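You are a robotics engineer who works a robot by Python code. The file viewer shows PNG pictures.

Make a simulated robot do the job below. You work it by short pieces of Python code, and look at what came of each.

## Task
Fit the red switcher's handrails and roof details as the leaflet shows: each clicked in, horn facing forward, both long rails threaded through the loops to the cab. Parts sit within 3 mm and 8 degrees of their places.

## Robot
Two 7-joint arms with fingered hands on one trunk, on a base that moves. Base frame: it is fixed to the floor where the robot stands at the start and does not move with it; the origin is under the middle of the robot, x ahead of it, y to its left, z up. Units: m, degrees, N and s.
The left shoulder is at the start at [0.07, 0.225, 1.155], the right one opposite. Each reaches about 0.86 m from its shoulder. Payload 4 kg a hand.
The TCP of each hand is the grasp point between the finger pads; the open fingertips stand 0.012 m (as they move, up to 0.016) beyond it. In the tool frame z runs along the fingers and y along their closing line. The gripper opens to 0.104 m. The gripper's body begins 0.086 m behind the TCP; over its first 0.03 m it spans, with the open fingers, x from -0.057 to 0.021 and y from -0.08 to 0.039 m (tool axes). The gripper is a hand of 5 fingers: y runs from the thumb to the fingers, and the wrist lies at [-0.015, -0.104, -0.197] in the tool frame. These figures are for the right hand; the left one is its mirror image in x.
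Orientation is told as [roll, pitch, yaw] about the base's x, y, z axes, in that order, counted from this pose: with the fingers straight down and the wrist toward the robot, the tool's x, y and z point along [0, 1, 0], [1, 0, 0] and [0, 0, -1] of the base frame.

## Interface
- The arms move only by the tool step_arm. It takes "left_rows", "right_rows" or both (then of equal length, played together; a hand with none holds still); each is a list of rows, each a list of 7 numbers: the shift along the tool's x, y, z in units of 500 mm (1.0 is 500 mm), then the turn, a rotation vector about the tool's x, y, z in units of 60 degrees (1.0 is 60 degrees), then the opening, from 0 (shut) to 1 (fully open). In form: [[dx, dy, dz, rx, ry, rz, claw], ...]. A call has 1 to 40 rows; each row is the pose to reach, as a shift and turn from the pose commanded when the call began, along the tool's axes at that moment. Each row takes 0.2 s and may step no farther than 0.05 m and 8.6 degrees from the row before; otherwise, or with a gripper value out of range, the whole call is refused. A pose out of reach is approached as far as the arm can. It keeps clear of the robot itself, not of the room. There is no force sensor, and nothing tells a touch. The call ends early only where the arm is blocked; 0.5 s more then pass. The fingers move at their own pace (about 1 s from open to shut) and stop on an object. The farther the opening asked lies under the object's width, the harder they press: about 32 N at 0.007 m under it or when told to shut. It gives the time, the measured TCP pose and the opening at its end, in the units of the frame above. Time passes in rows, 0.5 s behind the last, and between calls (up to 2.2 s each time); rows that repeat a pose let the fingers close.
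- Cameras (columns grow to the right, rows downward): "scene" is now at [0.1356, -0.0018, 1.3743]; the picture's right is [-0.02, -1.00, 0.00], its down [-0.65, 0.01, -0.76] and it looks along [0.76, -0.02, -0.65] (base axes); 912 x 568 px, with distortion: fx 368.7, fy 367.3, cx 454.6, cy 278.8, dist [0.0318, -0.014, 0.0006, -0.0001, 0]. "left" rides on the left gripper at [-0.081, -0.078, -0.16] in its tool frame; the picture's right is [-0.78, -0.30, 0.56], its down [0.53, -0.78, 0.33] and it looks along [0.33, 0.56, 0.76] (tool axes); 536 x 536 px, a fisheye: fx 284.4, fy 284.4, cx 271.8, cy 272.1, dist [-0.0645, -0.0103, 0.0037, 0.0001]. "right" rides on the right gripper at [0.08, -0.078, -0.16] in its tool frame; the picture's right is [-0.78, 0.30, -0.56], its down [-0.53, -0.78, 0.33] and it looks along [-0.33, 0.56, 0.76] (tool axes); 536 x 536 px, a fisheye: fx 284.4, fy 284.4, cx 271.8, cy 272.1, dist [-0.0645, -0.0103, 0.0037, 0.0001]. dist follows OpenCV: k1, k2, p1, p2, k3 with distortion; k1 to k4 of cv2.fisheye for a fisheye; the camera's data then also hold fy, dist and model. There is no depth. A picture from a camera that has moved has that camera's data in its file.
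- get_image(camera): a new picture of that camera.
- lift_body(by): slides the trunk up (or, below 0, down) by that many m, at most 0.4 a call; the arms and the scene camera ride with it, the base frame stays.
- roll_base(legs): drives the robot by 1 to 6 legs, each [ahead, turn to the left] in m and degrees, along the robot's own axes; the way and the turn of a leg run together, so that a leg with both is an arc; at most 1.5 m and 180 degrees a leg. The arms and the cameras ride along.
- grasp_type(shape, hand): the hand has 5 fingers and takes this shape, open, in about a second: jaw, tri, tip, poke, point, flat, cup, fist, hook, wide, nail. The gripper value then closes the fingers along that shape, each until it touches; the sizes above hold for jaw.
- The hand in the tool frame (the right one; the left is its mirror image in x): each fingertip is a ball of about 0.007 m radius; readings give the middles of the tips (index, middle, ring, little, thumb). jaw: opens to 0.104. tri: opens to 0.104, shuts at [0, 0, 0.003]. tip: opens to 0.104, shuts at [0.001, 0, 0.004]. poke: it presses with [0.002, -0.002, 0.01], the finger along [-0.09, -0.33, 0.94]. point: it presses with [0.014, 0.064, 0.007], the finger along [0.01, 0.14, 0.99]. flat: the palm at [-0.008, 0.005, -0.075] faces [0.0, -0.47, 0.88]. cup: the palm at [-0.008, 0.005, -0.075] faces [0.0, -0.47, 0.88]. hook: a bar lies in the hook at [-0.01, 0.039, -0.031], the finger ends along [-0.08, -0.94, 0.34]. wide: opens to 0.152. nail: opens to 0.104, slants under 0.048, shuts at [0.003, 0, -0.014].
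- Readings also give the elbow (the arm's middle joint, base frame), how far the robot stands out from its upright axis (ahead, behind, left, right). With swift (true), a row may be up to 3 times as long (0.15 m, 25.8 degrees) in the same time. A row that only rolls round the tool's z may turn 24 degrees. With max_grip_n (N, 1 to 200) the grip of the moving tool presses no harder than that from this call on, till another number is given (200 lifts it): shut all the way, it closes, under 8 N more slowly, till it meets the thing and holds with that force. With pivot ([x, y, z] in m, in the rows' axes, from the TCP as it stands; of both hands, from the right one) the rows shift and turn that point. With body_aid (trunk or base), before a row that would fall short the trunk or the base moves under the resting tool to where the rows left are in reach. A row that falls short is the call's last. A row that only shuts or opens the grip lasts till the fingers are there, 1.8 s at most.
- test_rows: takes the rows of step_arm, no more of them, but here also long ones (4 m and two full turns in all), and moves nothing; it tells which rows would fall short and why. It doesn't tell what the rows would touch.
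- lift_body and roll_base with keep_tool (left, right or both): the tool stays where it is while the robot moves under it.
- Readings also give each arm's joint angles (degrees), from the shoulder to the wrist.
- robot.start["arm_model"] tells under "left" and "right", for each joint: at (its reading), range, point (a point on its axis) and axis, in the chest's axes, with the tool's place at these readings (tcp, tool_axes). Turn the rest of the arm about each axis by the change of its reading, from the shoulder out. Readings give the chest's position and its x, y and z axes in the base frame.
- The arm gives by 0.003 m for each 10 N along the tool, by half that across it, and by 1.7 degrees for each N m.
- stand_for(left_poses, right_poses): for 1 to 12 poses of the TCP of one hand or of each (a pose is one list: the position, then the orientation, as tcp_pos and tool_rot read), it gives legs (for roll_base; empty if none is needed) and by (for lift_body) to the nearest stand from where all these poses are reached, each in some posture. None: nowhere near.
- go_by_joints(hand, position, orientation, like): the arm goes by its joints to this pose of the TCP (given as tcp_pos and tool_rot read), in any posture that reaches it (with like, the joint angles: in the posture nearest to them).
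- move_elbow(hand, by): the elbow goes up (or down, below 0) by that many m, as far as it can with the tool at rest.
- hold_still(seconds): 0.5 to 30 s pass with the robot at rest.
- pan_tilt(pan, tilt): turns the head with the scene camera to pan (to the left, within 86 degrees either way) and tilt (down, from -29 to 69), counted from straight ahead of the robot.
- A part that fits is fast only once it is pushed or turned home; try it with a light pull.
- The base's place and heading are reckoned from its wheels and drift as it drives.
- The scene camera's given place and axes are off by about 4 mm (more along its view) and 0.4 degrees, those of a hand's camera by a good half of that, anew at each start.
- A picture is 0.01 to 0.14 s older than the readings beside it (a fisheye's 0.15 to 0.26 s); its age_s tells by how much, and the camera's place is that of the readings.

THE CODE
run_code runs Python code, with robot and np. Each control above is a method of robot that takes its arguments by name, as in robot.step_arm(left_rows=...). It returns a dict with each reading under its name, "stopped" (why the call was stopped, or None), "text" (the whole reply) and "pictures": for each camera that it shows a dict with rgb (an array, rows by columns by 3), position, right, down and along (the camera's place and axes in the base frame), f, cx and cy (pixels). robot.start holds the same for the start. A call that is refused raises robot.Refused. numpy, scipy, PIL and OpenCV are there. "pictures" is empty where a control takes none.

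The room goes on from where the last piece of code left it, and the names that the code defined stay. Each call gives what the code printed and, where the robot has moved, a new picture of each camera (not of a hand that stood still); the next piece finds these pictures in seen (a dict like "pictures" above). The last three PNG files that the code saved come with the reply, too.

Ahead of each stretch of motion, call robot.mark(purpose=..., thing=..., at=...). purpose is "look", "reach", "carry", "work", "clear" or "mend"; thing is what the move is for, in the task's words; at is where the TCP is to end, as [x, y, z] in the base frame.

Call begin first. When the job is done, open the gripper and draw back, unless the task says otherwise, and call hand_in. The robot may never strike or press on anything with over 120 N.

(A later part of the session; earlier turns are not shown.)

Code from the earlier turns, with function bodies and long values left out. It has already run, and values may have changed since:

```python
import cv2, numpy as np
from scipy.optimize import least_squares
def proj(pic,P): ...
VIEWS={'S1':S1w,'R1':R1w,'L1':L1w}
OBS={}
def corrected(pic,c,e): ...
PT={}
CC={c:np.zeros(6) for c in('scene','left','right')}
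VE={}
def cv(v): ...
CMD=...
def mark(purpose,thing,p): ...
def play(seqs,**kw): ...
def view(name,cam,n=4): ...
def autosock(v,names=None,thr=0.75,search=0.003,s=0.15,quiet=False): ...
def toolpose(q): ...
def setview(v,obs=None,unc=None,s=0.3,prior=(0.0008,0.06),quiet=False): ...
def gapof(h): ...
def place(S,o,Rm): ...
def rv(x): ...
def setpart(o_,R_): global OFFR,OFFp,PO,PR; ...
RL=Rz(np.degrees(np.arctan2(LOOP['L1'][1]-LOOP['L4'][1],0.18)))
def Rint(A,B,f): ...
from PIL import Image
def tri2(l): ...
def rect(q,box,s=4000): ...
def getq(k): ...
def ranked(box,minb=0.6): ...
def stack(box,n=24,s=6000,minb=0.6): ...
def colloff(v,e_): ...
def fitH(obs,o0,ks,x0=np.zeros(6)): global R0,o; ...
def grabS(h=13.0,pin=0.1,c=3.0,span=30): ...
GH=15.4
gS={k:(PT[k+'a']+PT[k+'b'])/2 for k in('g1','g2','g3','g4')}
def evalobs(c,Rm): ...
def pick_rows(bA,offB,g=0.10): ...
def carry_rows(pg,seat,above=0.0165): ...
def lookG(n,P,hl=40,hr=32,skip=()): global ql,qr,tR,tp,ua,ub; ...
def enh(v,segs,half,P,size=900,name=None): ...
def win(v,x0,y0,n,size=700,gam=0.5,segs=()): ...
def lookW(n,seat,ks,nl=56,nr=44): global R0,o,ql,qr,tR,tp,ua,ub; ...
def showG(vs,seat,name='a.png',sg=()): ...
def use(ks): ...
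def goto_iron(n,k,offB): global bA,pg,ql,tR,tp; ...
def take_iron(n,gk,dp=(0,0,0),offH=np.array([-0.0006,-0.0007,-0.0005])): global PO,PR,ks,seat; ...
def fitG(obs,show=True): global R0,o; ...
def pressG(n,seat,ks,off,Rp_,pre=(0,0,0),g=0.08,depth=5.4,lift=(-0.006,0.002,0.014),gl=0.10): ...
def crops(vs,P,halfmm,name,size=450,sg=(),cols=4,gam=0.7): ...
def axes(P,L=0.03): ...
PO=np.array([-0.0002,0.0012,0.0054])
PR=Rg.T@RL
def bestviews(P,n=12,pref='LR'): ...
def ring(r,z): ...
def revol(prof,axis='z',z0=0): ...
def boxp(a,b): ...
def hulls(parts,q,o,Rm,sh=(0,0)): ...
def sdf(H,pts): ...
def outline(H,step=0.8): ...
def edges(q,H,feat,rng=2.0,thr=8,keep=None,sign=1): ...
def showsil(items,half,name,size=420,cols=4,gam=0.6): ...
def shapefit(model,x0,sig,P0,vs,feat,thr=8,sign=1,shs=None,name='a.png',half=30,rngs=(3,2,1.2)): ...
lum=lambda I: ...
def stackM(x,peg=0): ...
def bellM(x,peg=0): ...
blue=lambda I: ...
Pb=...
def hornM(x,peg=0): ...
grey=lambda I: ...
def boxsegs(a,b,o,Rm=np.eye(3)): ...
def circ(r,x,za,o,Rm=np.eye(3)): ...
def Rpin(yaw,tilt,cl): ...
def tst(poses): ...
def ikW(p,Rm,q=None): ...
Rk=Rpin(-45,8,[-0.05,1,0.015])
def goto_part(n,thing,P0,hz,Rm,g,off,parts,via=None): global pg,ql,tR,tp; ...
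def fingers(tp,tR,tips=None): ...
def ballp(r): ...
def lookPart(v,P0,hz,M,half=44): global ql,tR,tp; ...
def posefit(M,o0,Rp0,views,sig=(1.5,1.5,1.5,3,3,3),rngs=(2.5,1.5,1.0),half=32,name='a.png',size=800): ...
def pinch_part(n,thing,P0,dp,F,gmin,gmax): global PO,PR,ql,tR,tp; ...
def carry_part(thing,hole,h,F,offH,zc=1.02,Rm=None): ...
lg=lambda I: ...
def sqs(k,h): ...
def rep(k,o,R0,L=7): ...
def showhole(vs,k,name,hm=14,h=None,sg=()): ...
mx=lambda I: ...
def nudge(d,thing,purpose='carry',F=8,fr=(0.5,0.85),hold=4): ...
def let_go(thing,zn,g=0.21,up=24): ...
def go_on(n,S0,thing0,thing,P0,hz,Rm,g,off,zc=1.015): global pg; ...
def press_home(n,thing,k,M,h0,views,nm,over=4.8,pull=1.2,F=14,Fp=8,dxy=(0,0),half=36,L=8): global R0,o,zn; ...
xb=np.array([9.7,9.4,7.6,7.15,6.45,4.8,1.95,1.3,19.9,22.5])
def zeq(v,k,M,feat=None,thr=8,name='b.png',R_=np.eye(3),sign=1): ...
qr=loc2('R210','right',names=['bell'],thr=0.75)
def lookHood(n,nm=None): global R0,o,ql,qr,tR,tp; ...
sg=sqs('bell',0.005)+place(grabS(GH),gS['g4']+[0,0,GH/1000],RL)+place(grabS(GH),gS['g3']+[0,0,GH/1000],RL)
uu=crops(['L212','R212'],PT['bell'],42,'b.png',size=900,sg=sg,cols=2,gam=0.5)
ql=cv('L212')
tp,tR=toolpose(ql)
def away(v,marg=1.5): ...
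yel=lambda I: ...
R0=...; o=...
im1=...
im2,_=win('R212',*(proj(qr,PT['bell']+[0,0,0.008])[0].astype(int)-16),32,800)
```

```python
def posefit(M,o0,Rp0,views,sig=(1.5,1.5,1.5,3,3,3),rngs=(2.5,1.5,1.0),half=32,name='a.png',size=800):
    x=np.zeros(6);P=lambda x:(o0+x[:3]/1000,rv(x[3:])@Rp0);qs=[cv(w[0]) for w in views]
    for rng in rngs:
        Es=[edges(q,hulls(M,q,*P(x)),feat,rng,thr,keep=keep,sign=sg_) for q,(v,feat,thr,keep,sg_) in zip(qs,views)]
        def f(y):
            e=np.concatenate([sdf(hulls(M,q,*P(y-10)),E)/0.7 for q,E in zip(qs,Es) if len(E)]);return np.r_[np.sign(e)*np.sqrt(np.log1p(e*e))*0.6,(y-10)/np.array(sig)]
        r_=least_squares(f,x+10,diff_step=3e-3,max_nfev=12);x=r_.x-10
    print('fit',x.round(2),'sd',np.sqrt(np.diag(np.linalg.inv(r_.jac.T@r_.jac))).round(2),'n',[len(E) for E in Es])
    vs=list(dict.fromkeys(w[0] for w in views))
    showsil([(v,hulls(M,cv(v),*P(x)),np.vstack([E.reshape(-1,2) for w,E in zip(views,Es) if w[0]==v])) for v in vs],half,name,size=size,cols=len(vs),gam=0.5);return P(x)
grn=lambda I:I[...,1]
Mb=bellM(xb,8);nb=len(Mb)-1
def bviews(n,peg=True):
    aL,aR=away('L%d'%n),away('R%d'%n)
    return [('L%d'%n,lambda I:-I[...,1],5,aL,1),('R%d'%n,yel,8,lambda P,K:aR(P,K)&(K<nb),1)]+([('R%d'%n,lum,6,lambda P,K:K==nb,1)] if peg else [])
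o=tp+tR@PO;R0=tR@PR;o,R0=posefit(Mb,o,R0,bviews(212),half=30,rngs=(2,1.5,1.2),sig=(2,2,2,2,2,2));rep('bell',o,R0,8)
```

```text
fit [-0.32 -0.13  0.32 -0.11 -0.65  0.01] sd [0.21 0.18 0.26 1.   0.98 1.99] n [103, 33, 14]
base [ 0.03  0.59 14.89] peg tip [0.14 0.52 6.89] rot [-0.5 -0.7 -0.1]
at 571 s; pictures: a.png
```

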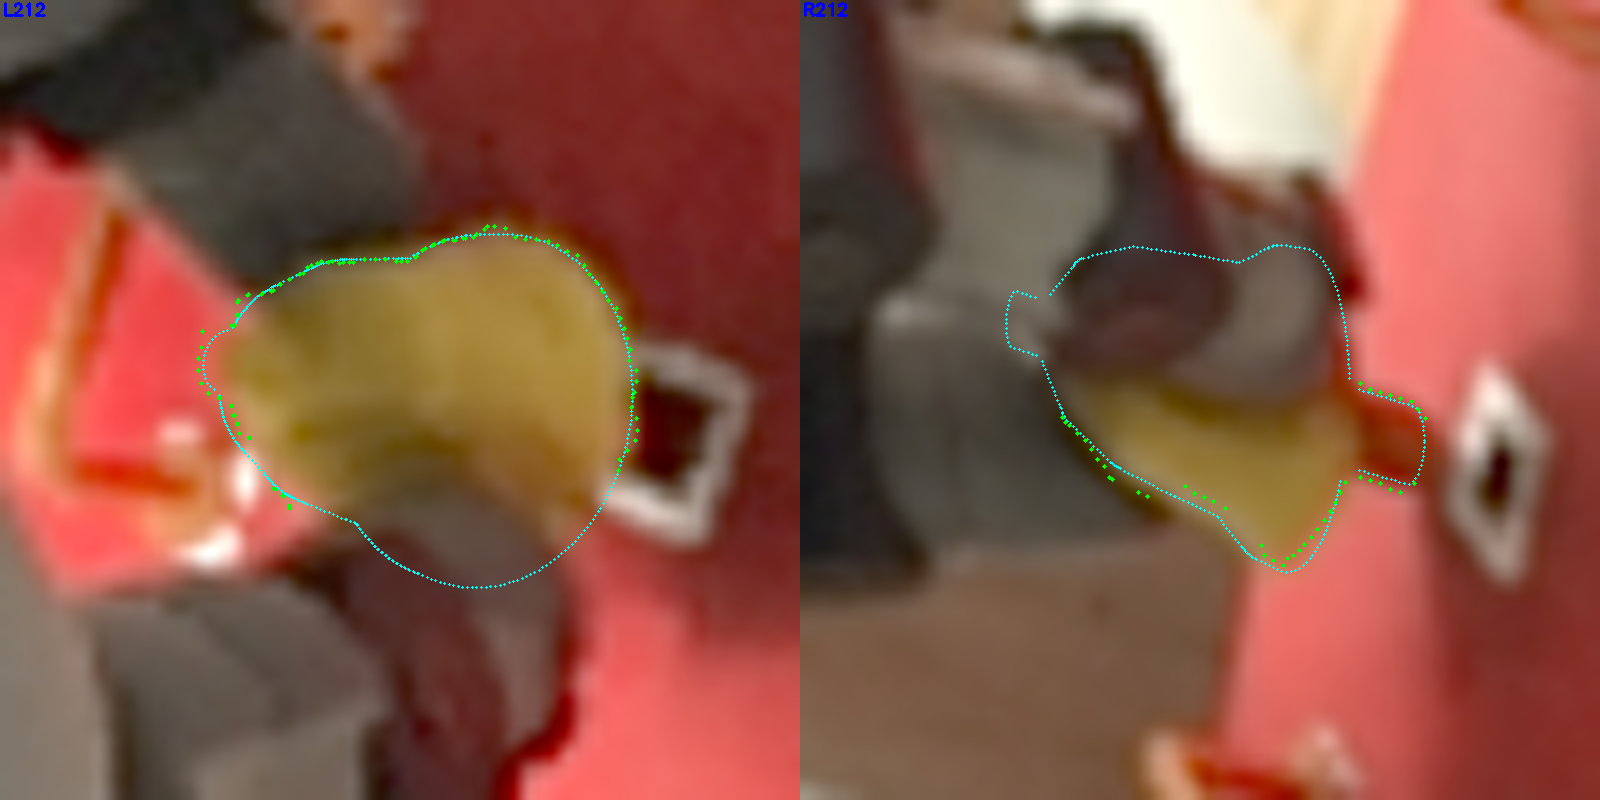

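```python
def patch(q,P,half=0.005,res=0.0001,tilt=None):
    a=np.arange(-half,half+1e-9,res);A,B=np.meshgrid(a,a);X=P+np.c_[A.ravel(),B.ravel(),0*A.ravel()];uv=proj(q,X).reshape(len(a),len(a),2).astype(np.float32)
    return cv2.remap(q['f32'].astype(np.float32),uv[...,0],uv[...,1],cv2.INTER_CUBIC)
def track(v,ref,ks,half=0.005,search=0.003,prior=(0.002,0.3)):
    q,r=cv(v),cv(ref)
    for k in ks:
        T=np.log(patch(r,PT[k],half).clip(0).mean(2)+20);I=np.log(patch(q,PT[k],half+search).clip(0).mean(2)+20);c=cv2.matchTemplate(I,T,cv2.TM_CCOEFF_NORMED);j,i=np.unravel_index(c.argmax(),c.shape);d=(np.array([i,j])-(c.shape[0]-1)/2)*0.0001
        print(k,round(float(c.max()),2),(d*1000).round(1),end='; ')
        if c.max()>0.8: OBS[(v,k)]=(proj(q,PT[k]+[d[0],d[1],0])[0],0.25)
    if any(w==v for w,k in OBS): setview(v,prior=prior)
TRK=('L212',['g4a','g4b'])
def lookHood(n,nm=None):
    global ql,qr,tp,tR,o,R0
    view('L%d'%n,'left',6);view('R%d'%n,'right',6);VE['R%d'%n]=VE['R210'].copy();print('R moved',((VIEWS['R%d'%n]['position']-VIEWS['R210']['position'])*1000).round(2),end=' ')
    if TRK: track('L%d'%n,*TRK)
    ql=cv('L%d'%n);qr=cv('R%d'%n);tp,tR=toolpose(ql);print('tool-cmd',((tp-CMD['left']['p'])*1000).round(1));o=tp+tR@PO;R0=tR@PR
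setpart(o,R0);nudge([-0.15,-0.45,-11.2],'bell',F=6,fr=(0.25,0.5,0.65,0.8));lookHood(213)
o,R0=posefit(bellM(xb),o,R0,bviews(213,False),half=30,rngs=(2,1.5,1.2),sig=(2,2,2,3,3,2));rep('bell',o,R0,8);showhole(['L213','R213'],'bell','b.png',hm=18)
```

```text
left cmd [ 627.5 -378.6  971.8] [  7.9  -1.2 -42.3] err [ 0.2  1.2 -0.1] [ 0.08 -0.14 -0.01] w 0.0107 t 572.6
R moved [ 0.06 -0.22  0.  ] g4a 0.9 [-2.  -0.2]; g4b 0.5 [-2.3 -0.6]; L213 n 1 rms 0.01 [ 0.04 -0.09  0.02] [1.2 0.  0.7]
tool-cmd [-0.8  0.7  0.7]
fit [ 0.85  0.06 -0.83  0.01 -1.14  0.16] sd [0.26 0.2  0.22 1.09 1.24 1.98] n [117, 49]
base [ 0.38 -0.12  3.4 ] peg tip [ 0.65 -0.19 -4.6 ] rot [-0.5 -2.   0.1]
at 573 s; pictures: scene, left, a.png, b.png
```

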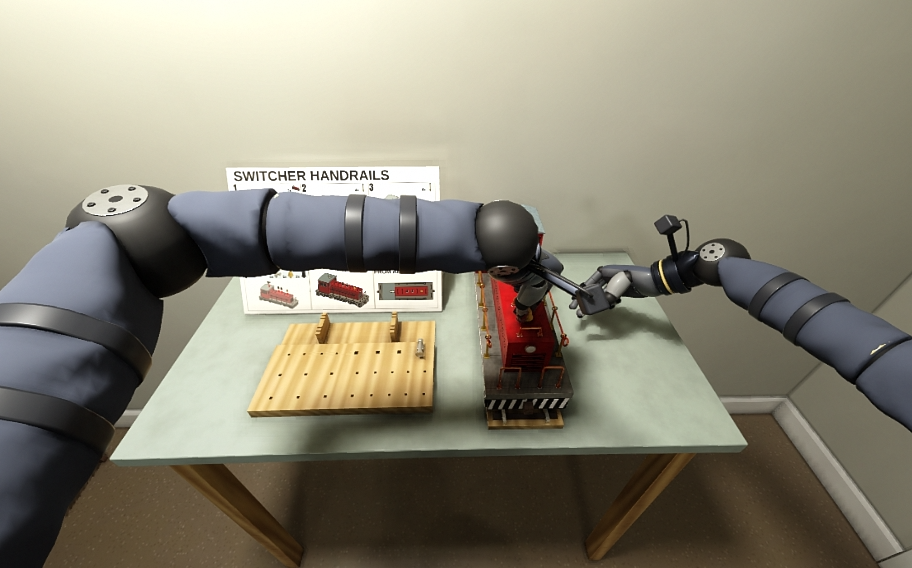

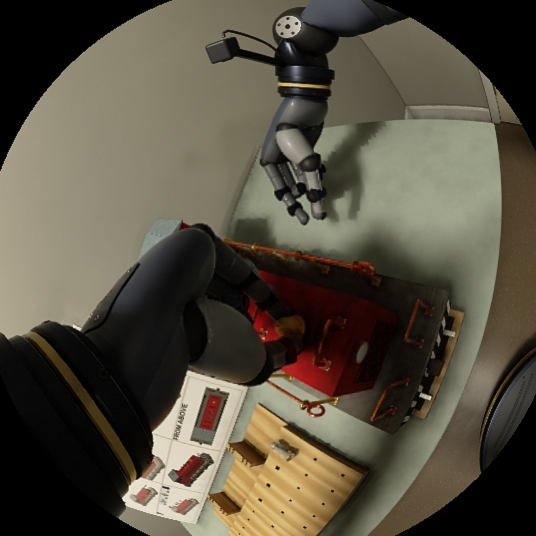

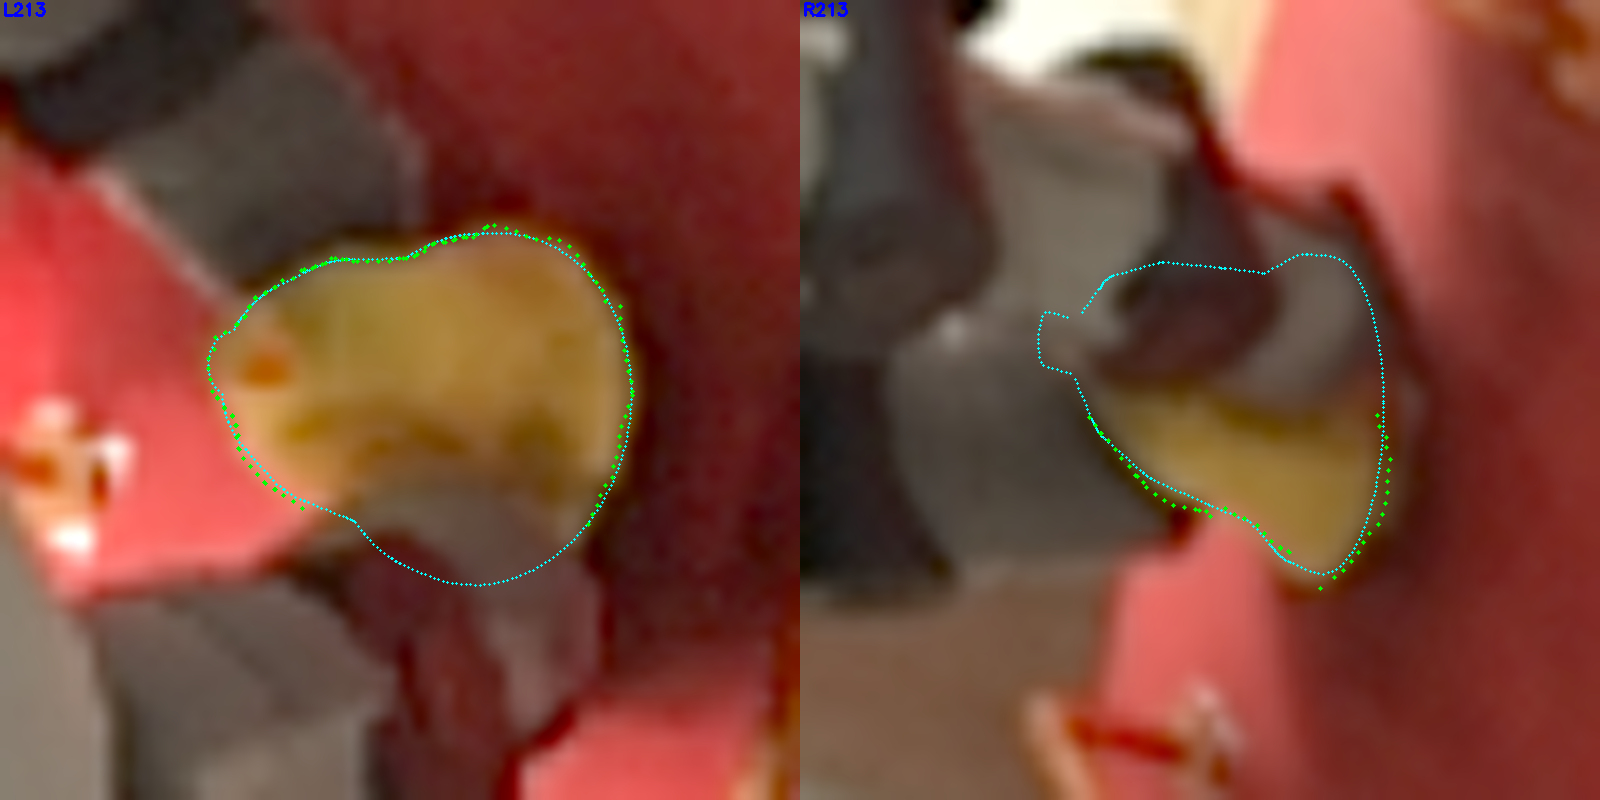

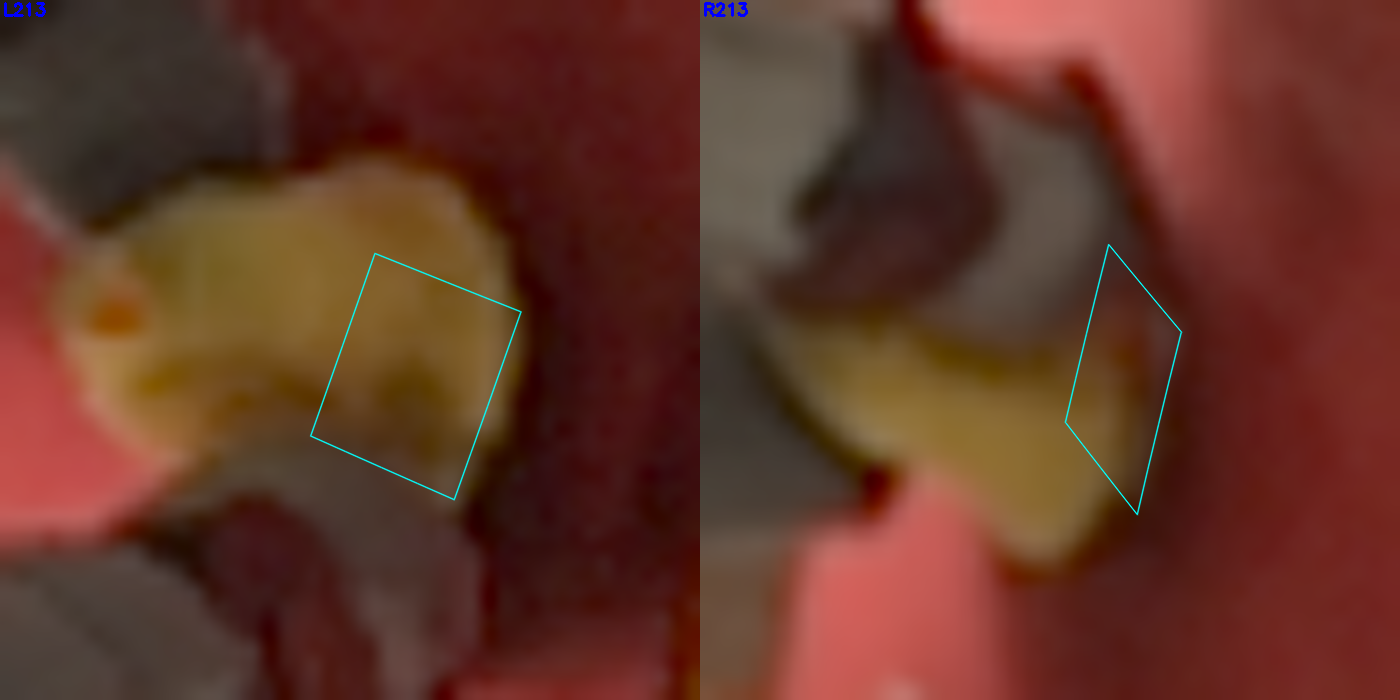

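```python
def press_home(n,thing,k,M,h0,vf,over=4.8,pull=1.2,F=14,Fp=8,dxy=(0,0),half=30,L=8,R_=np.eye(3)):
    global o,R0,zn
    p0=CMD['left']['p'].copy();Rm=CMD['left']['R'].copy();zn=p0[2]-h0/1000;xy=p0[:2]+np.array(dxy)/1000
    S=[(np.r_[xy,zn+z/1000],Rm,0) for z in(h0*0.6,0.3,-over*0.45,-over*0.85,-over,-over,-over,-over)]
    mark('work',thing,S[-1][0]);play({'left':S},max_grip_n=F);print(gapof('left'));lookHood(n)
    o,R0=posefit(M,PT[k].copy(),R_,vf(n),half=half,rngs=(3,1.5,1.2),sig=(2,2,2,3,3,2),name='a.png');rep(k,o,R0,L);print('base in tool',(tR.T@(o-tp)*1000).round(1),(PO*1000).round(1))
    if (o-PT[k])[2]>0.0008 or not pull: return
    S=[(np.r_[xy,zn+z/1000],Rm,0) for z in(-over*0.45,-0.3,pull*0.7,pull,pull,pull,pull)]
    mark('work',thing,S[-1][0]);play({'left':S},max_grip_n=Fp);print(gapof('left'));lookHood(n+1)
    o,R0=posefit(M,PT[k].copy(),R_,vf(n+1),half=half,rngs=(3,1.5,1.2),sig=(2,2,2,3,3,2),name='b.png');rep(k,o,R0,L);print('base in tool',(tR.T@(o-tp)*1000).round(1))
setpart(o,R0);press_home(214,'bell','bell',bellM(xb),3.4,lambda n:bviews(n,False),F=11,Fp=6,pull=1.0)
```

```text
left cmd [ 627.5 -378.6  963.6] [  7.9  -1.2 -42.3] err [ 0.6 -0.2  3. ] [-0.34 -0.3  -0.12] w 0.0097 t 574.3
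0.02538523192724463
R moved [-2.12  0.12  0.7 ] g4a 0.91 [ 0.  -0.2]; g4b 0.43 [-0.2 -0.4]; L214 n 1 rms 0.0 [-0.01 -0.    0.  ] [-0.   0.2  0. ]
tool-cmd [-0.2  0.8  4.6]
fit [-0.28 -0.24  1.81  0.17 -3.38  0.1 ] sd [0.29 0.2  0.3  1.25 1.61 1.99] n [103, 30]
base [-0.28 -0.24  1.81] peg tip [ 0.19 -0.22 -6.17] rot [ 0.2 -3.4  0.1]
base in tool [-2.6  0.1 15. ] [-2.   0.9 17.8]
at 574 s; pictures: scene, left, a.png
```

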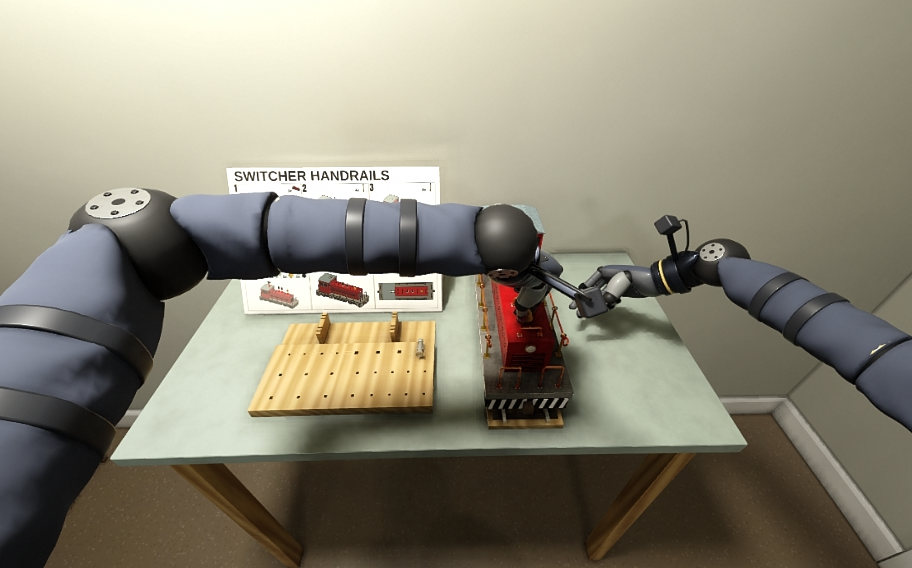

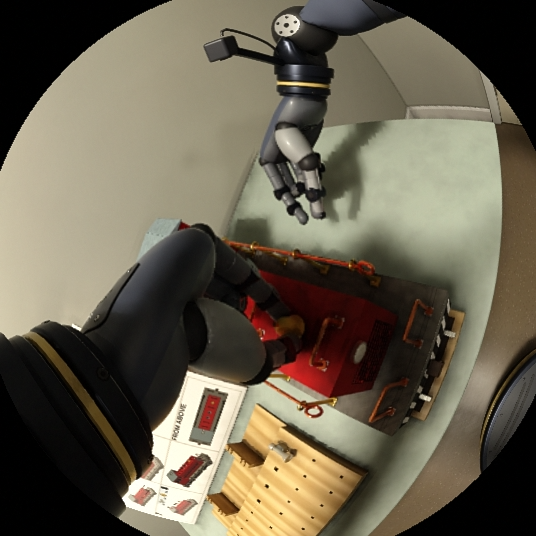

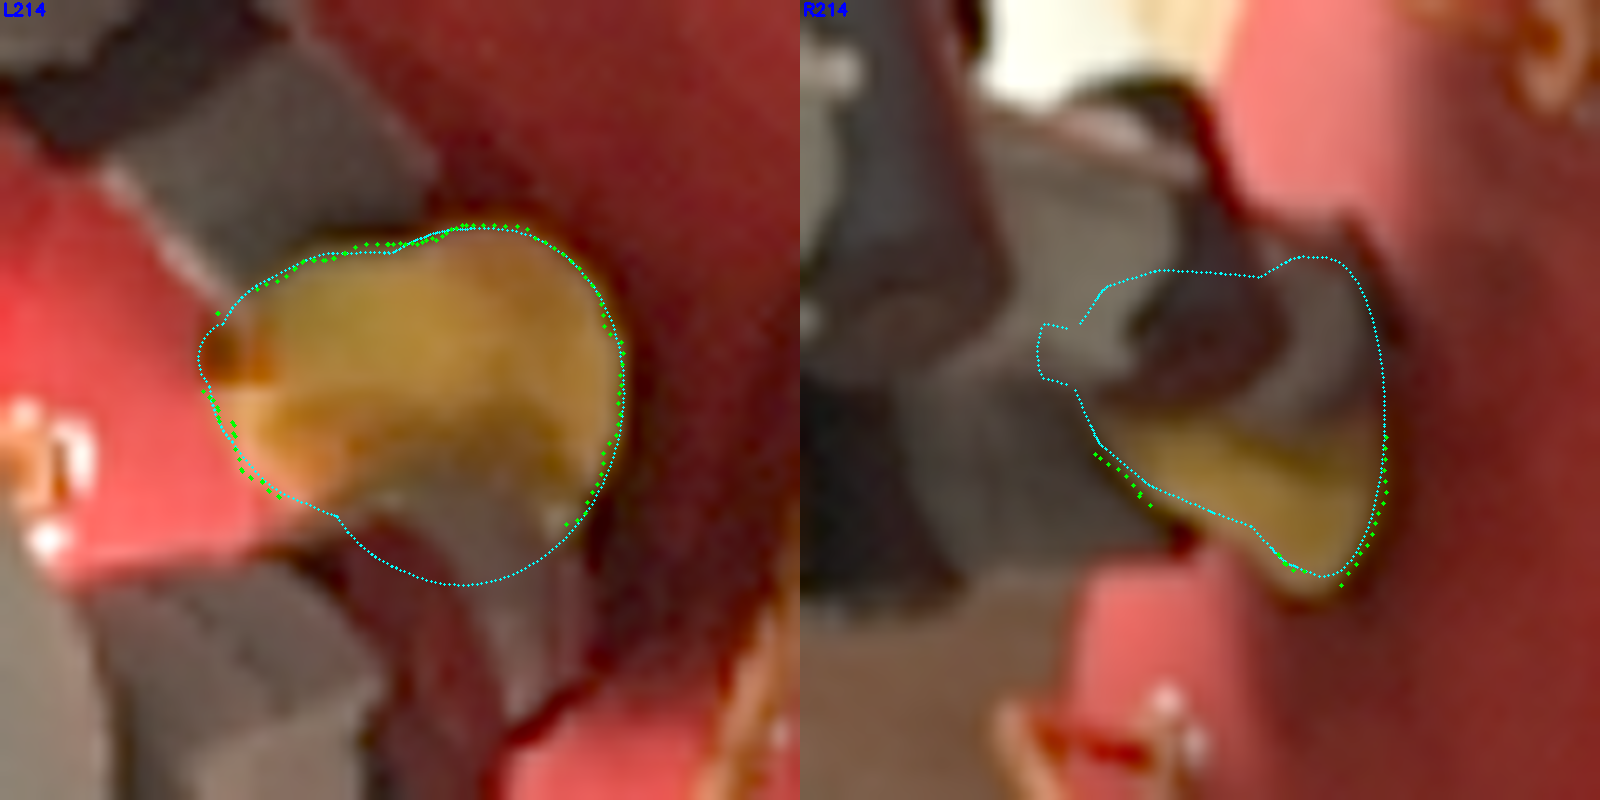

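```python
def fixR(v,ref='R210'):
    for k in('position','right','down','along'): VIEWS[v][k]=VIEWS[ref][k].copy()
    VE[v]=VE[ref].copy();q=cv(ref);out=[]
    for P in([0.60,-0.4125,0.915],[0.70,-0.4125,0.915],[0.83,-0.43,0.95],[0.556,-0.40,0.90]):
        c=proj(q,np.array(P))[0].astype(int);a,b=[np.log(VIEWS[w]['f32'][c[1]-20:c[1]+20,c[0]-20:c[0]+20].mean(2)+20).astype(np.float32) for w in(ref,v)];a-=cv2.GaussianBlur(a,(0,0),3);b-=cv2.GaussianBlur(b,(0,0),3)
        try: cc,W=cv2.findTransformECC(a,b,np.eye(2,3,dtype=np.float32),cv2.MOTION_TRANSLATION,(3,50,1e-4),None,1);out.append((round(cc,2),W[:,2].round(2).tolist()))
        except Exception: out.append(None)
    print(v,'shift',[(x[0],np.round(x[1],2).tolist()) for x in out if x])
for v in('R212','R213','R214'): fixR(v)
def lookHood(n,nm=None):
    global ql,qr,tp,tR,o,R0
    view('L%d'%n,'left',6);view('R%d'%n,'right',6);fixR('R%d'%n)
    if TRK: track('L%d'%n,*TRK)
    ql=cv('L%d'%n);qr=cv('R%d'%n);tp,tR=toolpose(ql);print('tool-cmd',((tp-CMD['left']['p'])*1000).round(1));o=tp+tR@PO;R0=tR@PR
o,R0=posefit(bellM(xb),PT['bell'].copy(),np.eye(3),bviews(214,False),half=30,rngs=(3,1.5,1.2),sig=(2,2,2,2,2,2));rep('bell',o,R0,8)
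c=proj(cv('R210'),PT['bell']+[0,0,0.008])[0].astype(int)-24
Image.fromarray(np.hstack([win(v,*c,48,600,segs=sqs('bell',0.005))[0] for v in('R212','R213','R214')])).save('b.png')
```

```text
R212 shift [(0.64, [0.7, 0.17]), (0.98, [-0.06, -0.26]), (0.98, [-0.22, 0.04]), (0.62, [0.15, -0.12])]
R213 shift [(0.67, [0.56, 0.12]), (0.99, [-0.09, -0.29]), (0.98, [-0.23, 0.06]), (0.63, [0.01, -0.17])]
R214 shift [(0.67, [0.92, -0.39]), (0.98, [0.66, -0.49]), (0.98, [0.7, -0.12]), (0.56, [0.22, -0.58])]
fit [ 0.11 -0.3   0.75 -0.68 -0.18  0.05] sd [0.23 0.19 0.22 1.1  1.27 1.99] n [101, 50]
base [ 0.11 -0.3   0.75] peg tip [ 0.14 -0.4  -7.25] rot [-0.7 -0.2  0. ]
at 574 s; pictures: a.png, b.png
```

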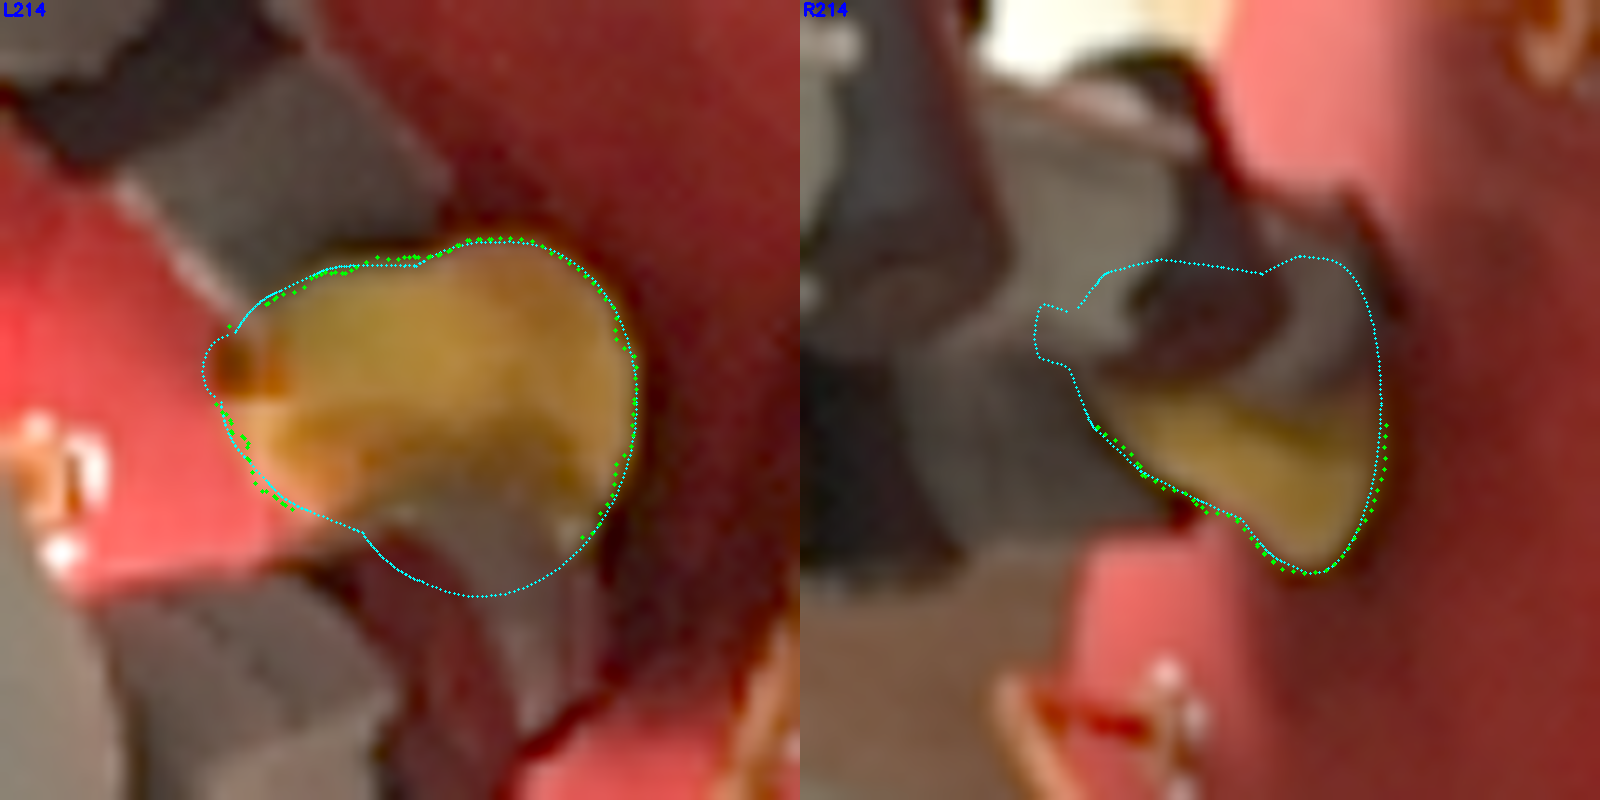

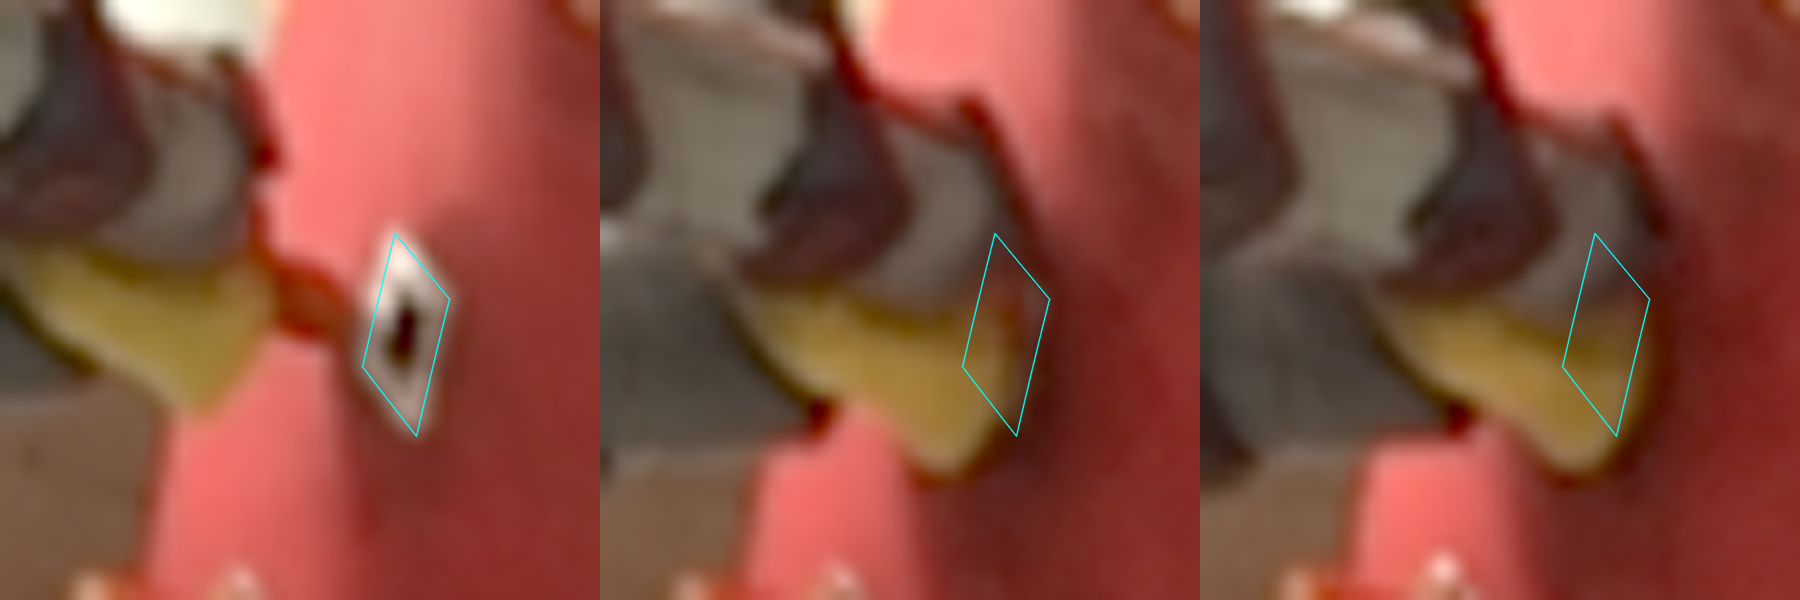

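```python
RP=np.array([[0.70,-0.4125,0.915],[0.83,-0.43,0.95],[0.76,-0.4125,0.92],[0.64,-0.4125,0.92],[0.7337,-0.3785,0.96],[0.6957,-0.3785,0.96],[0.6597,-0.393,0.953],[0.5957,-0.393,0.953],[0.5957,-0.363,0.953],[0.70,-0.4375,0.925],[0.80,-0.393,0.955],[0.87,-0.443,0.95]])
def fixR(v,ref='R210',h=11,cmin=0.88):
    for k in('position','right','down','along'): VIEWS[v][k]=VIEWS[ref][k].copy()
    VE[v]=VE[ref].copy();q=cv(ref);obs=[]
    G=[np.log(VIEWS[w]['f32'].mean(2)+20).astype(np.float32) for w in(ref,v)];G=[cv2.GaussianBlur(g,(0,0),0.7)-cv2.GaussianBlur(g,(0,0),2.5) for g in G]
    for P in RP:
        uv=proj(q,P)[0];c=uv.astype(int);a,b=[g[c[1]-h:c[1]+h,c[0]-h:c[0]+h].copy() for g in G]
        try: cc,W=cv2.findTransformECC(a,b,np.eye(2,3,dtype=np.float32),cv2.MOTION_TRANSLATION,(3,50,1e-4),None,1)
        except Exception: continue
        if cc>cmin: obs.append((P,uv+W[:,2]))
    pic=VIEWS[v];e0=VE[ref];Ps=np.array([a for a,b in obs]);U=np.array([b for a,b in obs])
    r=least_squares(lambda e:np.r_[((proj(corrected(pic,CC['right'],e0+e),Ps)-U)/0.1).ravel(),e[:3]/np.radians(0.1),e[3:]/0.0005],np.zeros(6),x_scale=1e-3,loss='soft_l1');VE[v]=e0+r.x
    print(v,'n',len(obs),'mean shift',(U-proj(q,Ps)).mean(0).round(2),'rms',np.sqrt(((proj(cv(v),Ps)-U)**2).mean()).round(2))
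its=[]
for n in(212,213,214):
    v='R%d'%n;fixR(v);q=cv(v);x=np.array([0,{212:15,213:3.4,214:1}[n]]);M=bellM(xb)
    for rng in(2,1.2):
        o_=PT['bell']+[x[0]/1000,0,x[1]/1000];lim=proj(q,o_+[-0.0005,-0.01,0.002])[0][1]
        E=edges(q,hulls(M,q,o_,np.eye(3)),grn if 0 else (lambda I:-I[...,1]+0.6*I[...,2]),rng,3,keep=lambda P,K:P[:,1]>lim)
        x=least_squares(lambda y:sdf(hulls(M,q,PT['bell']+[(y[0]-30)/1000,0,(y[1]-30)/1000],np.eye(3)),E)/0.5,x+30,diff_step=1e-3,loss='cauchy').x-30
    print(x.round(2));its.append((v,hulls(M,q,PT['bell']+[x[0]/1000,0,x[1]/1000],np.eye(3)),E))
showsil(its,22,'a.png',size=600,cols=3,gam=0.5)
```

```text
R212 n 10 mean shift [-0.16 -0.05] rms 0.14
[-0.23 14.9 ]
R213 n 9 mean shift [-0.23 -0.03] rms 0.09
[-0.23  3.4 ]
R214 n 9 mean shift [ 0.68 -0.15] rms 0.33
[-0.29  0.99]
at 574 s; pictures: a.png
```

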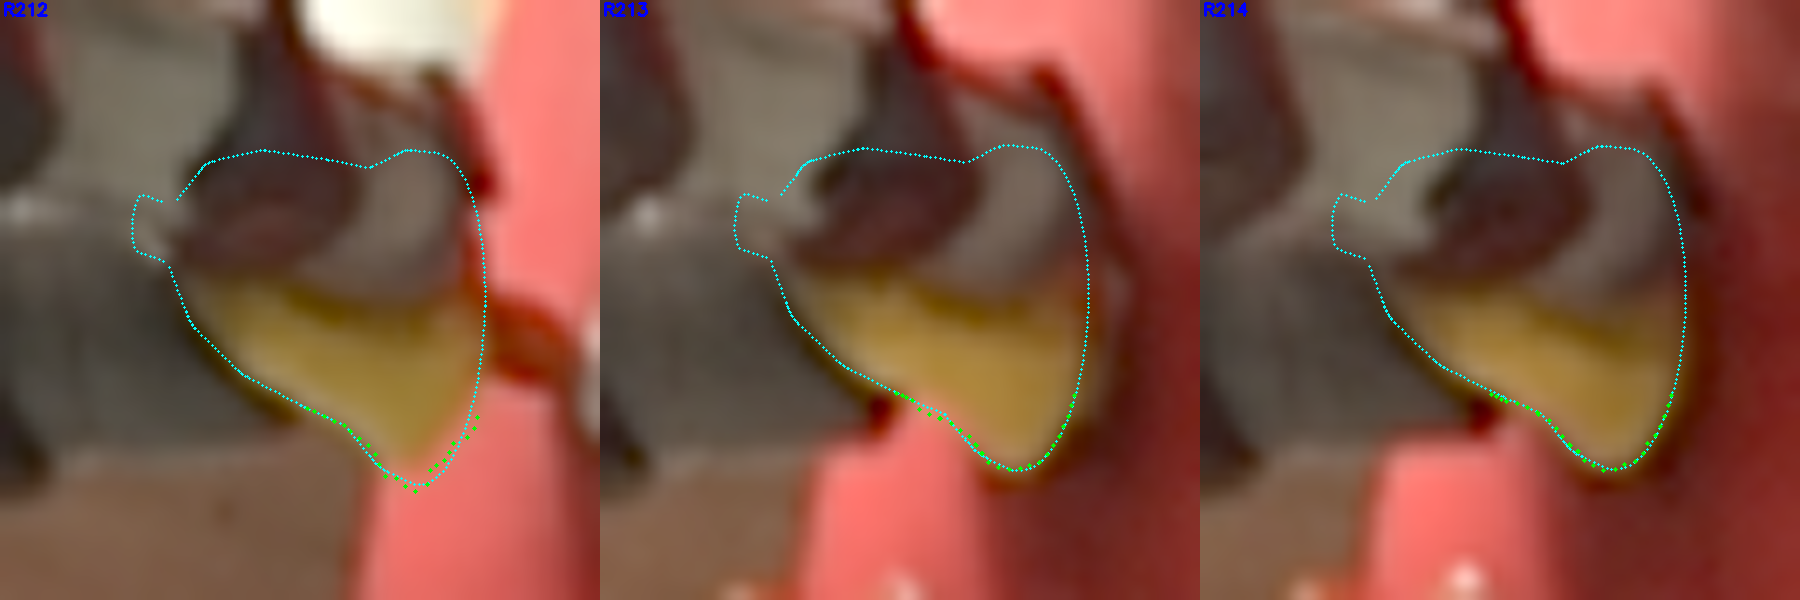

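```python
def bellz(v,z0=1.0):
    q=cv(v);x=np.array([0,z0]);M=bellM(xb)
    for rng in(2.5,1.5,1.2):
        o_=PT['bell']+[x[0]/1000,0,x[1]/1000];lim=proj(q,o_+[-0.0005,-0.01,0.002])[0][1]
        E=edges(q,hulls(M,q,o_,np.eye(3)),lambda I:-I[...,1]+0.6*I[...,2],rng,3,keep=lambda P,K:P[:,1]>lim)
        x=least_squares(lambda y:sdf(hulls(M,q,PT['bell']+[(y[0]-30)/1000,0,(y[1]-30)/1000],np.eye(3)),E)/0.5,x+30,diff_step=1e-3,loss='cauchy').x-30
    print(v,'du,dz',x.round(2));return (v,hulls(M,q,PT['bell']+[x[0]/1000,0,x[1]/1000],np.eye(3)),E)
p0=CMD['left']['p'].copy();S=[(np.r_[p0[:2],z/1000],Rk,0) for z in(966.2,968.3,969.4,969.8,969.8,969.8,969.8)]
mark('work','bell',S[-1][0]);play({'left':S},max_grip_n=6);print(gapof('left'));lookHood(215)
showsil([bellz('R214'),bellz('R215')],22,'a.png',size=600,cols=2,gam=0.5)
o,R0=posefit(bellM(xb),PT['bell']+[0,0,0.001],np.eye(3),bviews(215,False),half=30,rngs=(3,1.5,1.2),sig=(2,2,2,2,2,2),name='b.png');rep('bell',o,R0,8);print('base in tool',(tR.T@(o-tp)*1000).round(1))
```

```text
left cmd [ 627.5 -378.6  969.8] [  7.9  -1.2 -42.3] err [-0.6  0.2 -0.7] [-0.07 -0.15 -0.11] w 0.0082 t 575.9
0.025570490804832043
R215 n 9 mean shift [-0.26 -0.09] rms 0.07
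g4a 0.88 [0.  0.4]; g4b 0.54 [-0.2  0. ]; L215 n 1 rms 0.0 [ 0.02  0.01 -0.01] [ 0.  -0.3 -0. ]
tool-cmd [-0.4  1.  -0. ]
R214 du,dz [-0.29  1.  ]
R215 du,dz [-0.16  1.11]
fit [-0.3  -0.15  0.1  -0.43 -0.45  0.1 ] sd [0.25 0.19 0.21 1.03 1.15 1.99] n [108, 56]
base [-0.3  -0.15  1.1 ] peg tip [-0.23 -0.21 -6.9 ] rot [-0.4 -0.4  0.1]
base in tool [-2.9  0.4 17.3]
at 576 s; pictures: scene, a.png, b.png
```

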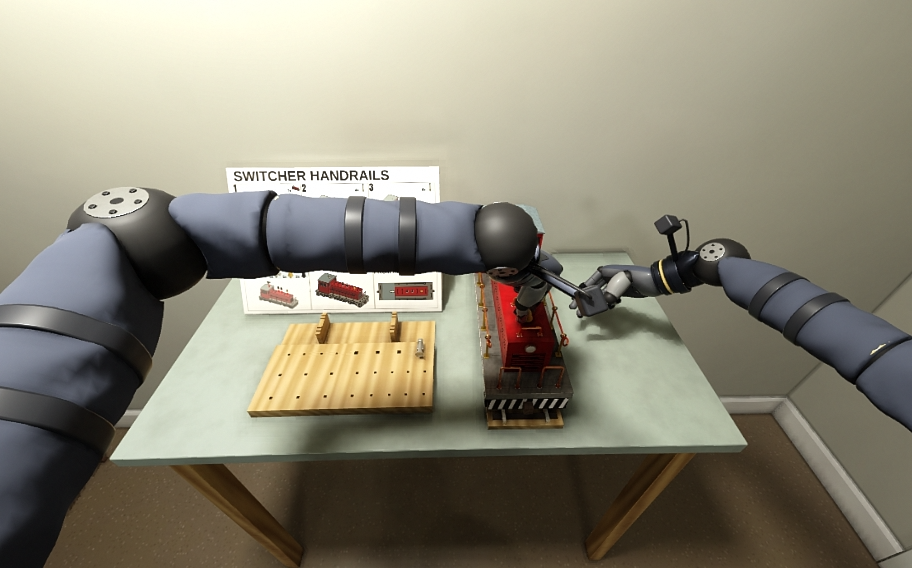

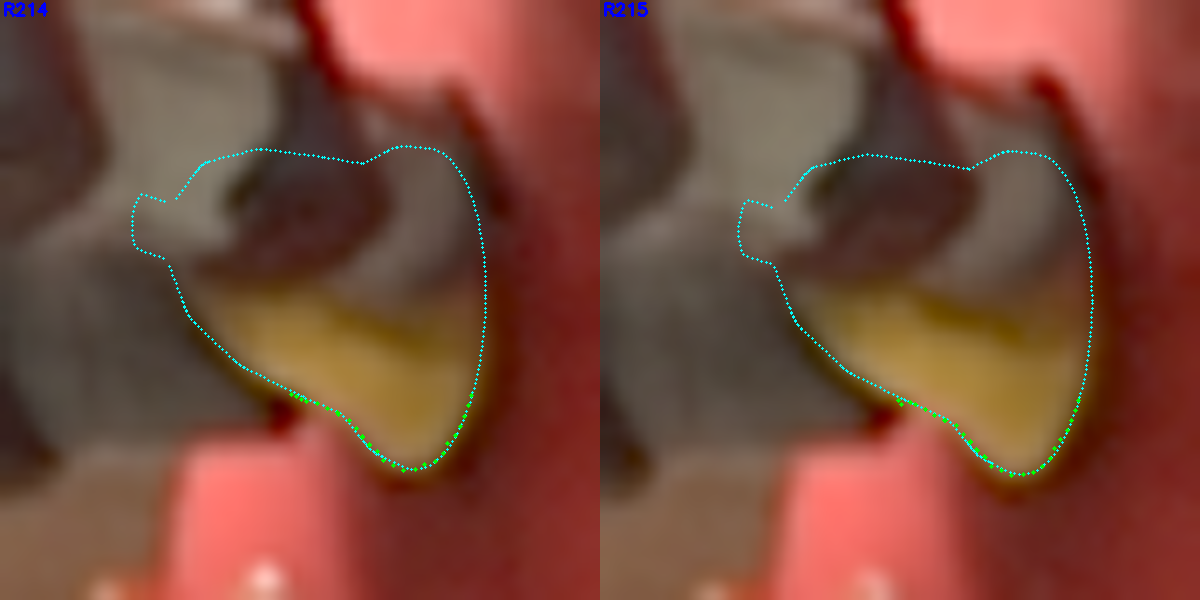

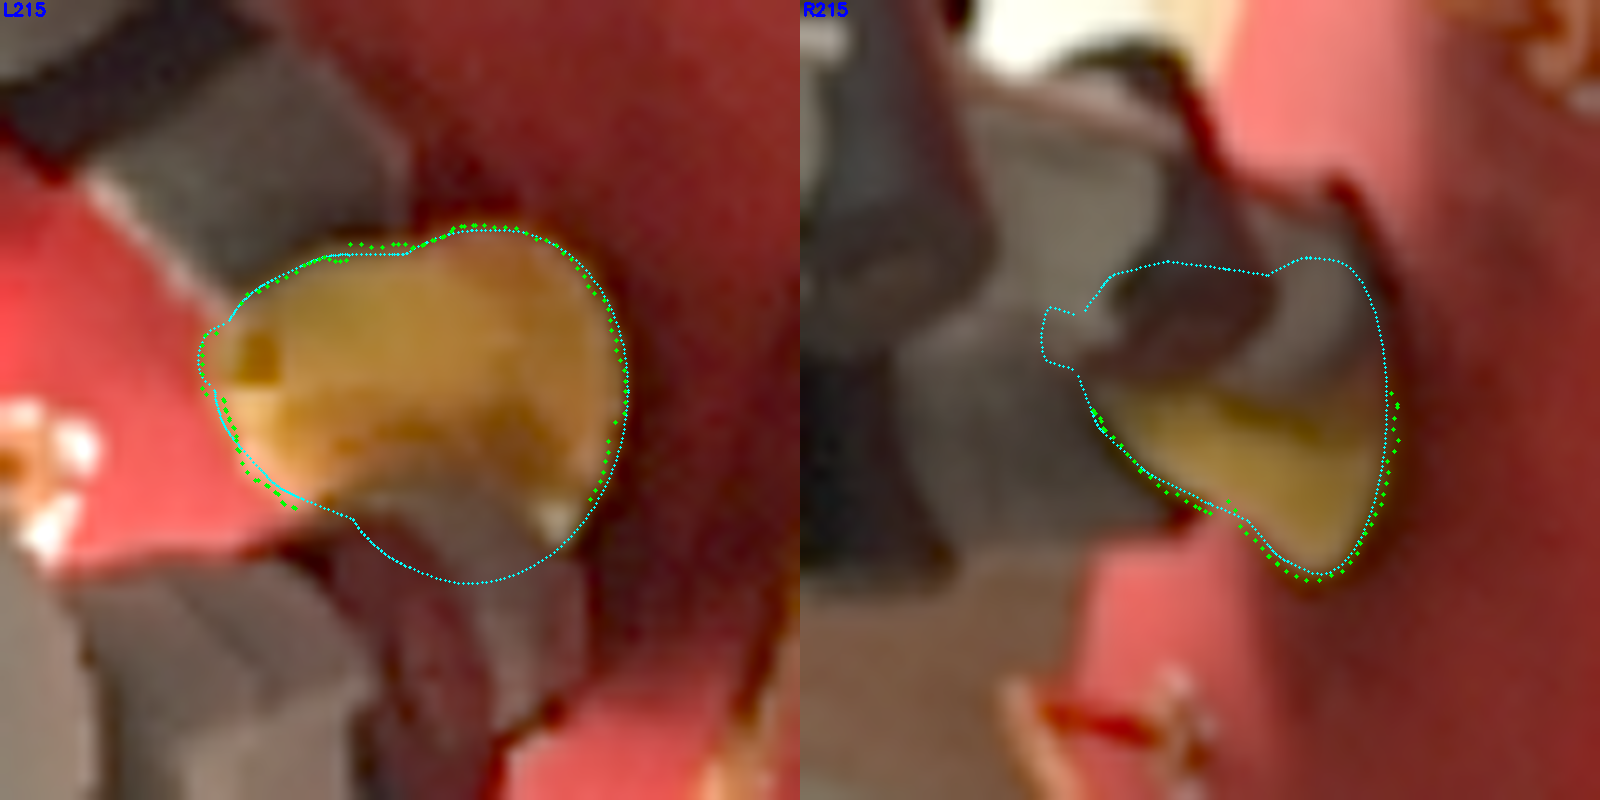

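```python
p0=CMD['left']['p'].copy();S=[(np.r_[p0[:2],z/1000],Rk,0) for z in(970.6,971.1,971.1,971.1,971.1)]
mark('work','bell',S[-1][0]);play({'left':S},max_grip_n=6);print(gapof('left'));lookHood(216)
showsil([bellz('R215'),bellz('R216',1.5)],22,'a.png',size=600,cols=2,gam=0.5)
o,R0=posefit(bellM(xb),PT['bell']+[0,0,0.0015],np.eye(3),bviews(216,False),half=30,rngs=(3,1.5,1.2),sig=(2,2,2,2,2,2),name='b.png');rep('bell',o,R0,8);print('base in tool',(tR.T@(o-tp)*1000).round(1))
```

```text
left cmd [ 627.5 -378.6  971.1] [  7.9  -1.2 -42.3] err [ 0.8  0.6 -0.4] [ 0.   -0.07 -0.11] w 0.0081 t 577.5
0.025717309346041627
R216 n 9 mean shift [-0.22  0.02] rms 0.09
g4a 0.88 [0.8 0.5]; g4b 0.51 [0.6 0.2]; L216 n 1 rms 0.0 [ 0.01  0.04 -0.02] [-0.4 -0.3 -0.3]
tool-cmd [-0.4  0.7 -0.7]
R215 du,dz [-0.16  1.11]
R216 du,dz [-0.12  1.25]
fit [-0.31 -0.24 -0.36 -0.52  0.08 -0.05] sd [0.23 0.19 0.2  0.98 1.1  1.99] n [112, 59]
base [-0.31 -0.24  1.14] peg tip [-0.32 -0.31 -6.86] rot [-0.5  0.1 -0.1]
base in tool [-2.8  0.3 17.9]
at 578 s; pictures: scene, a.png, b.png
```

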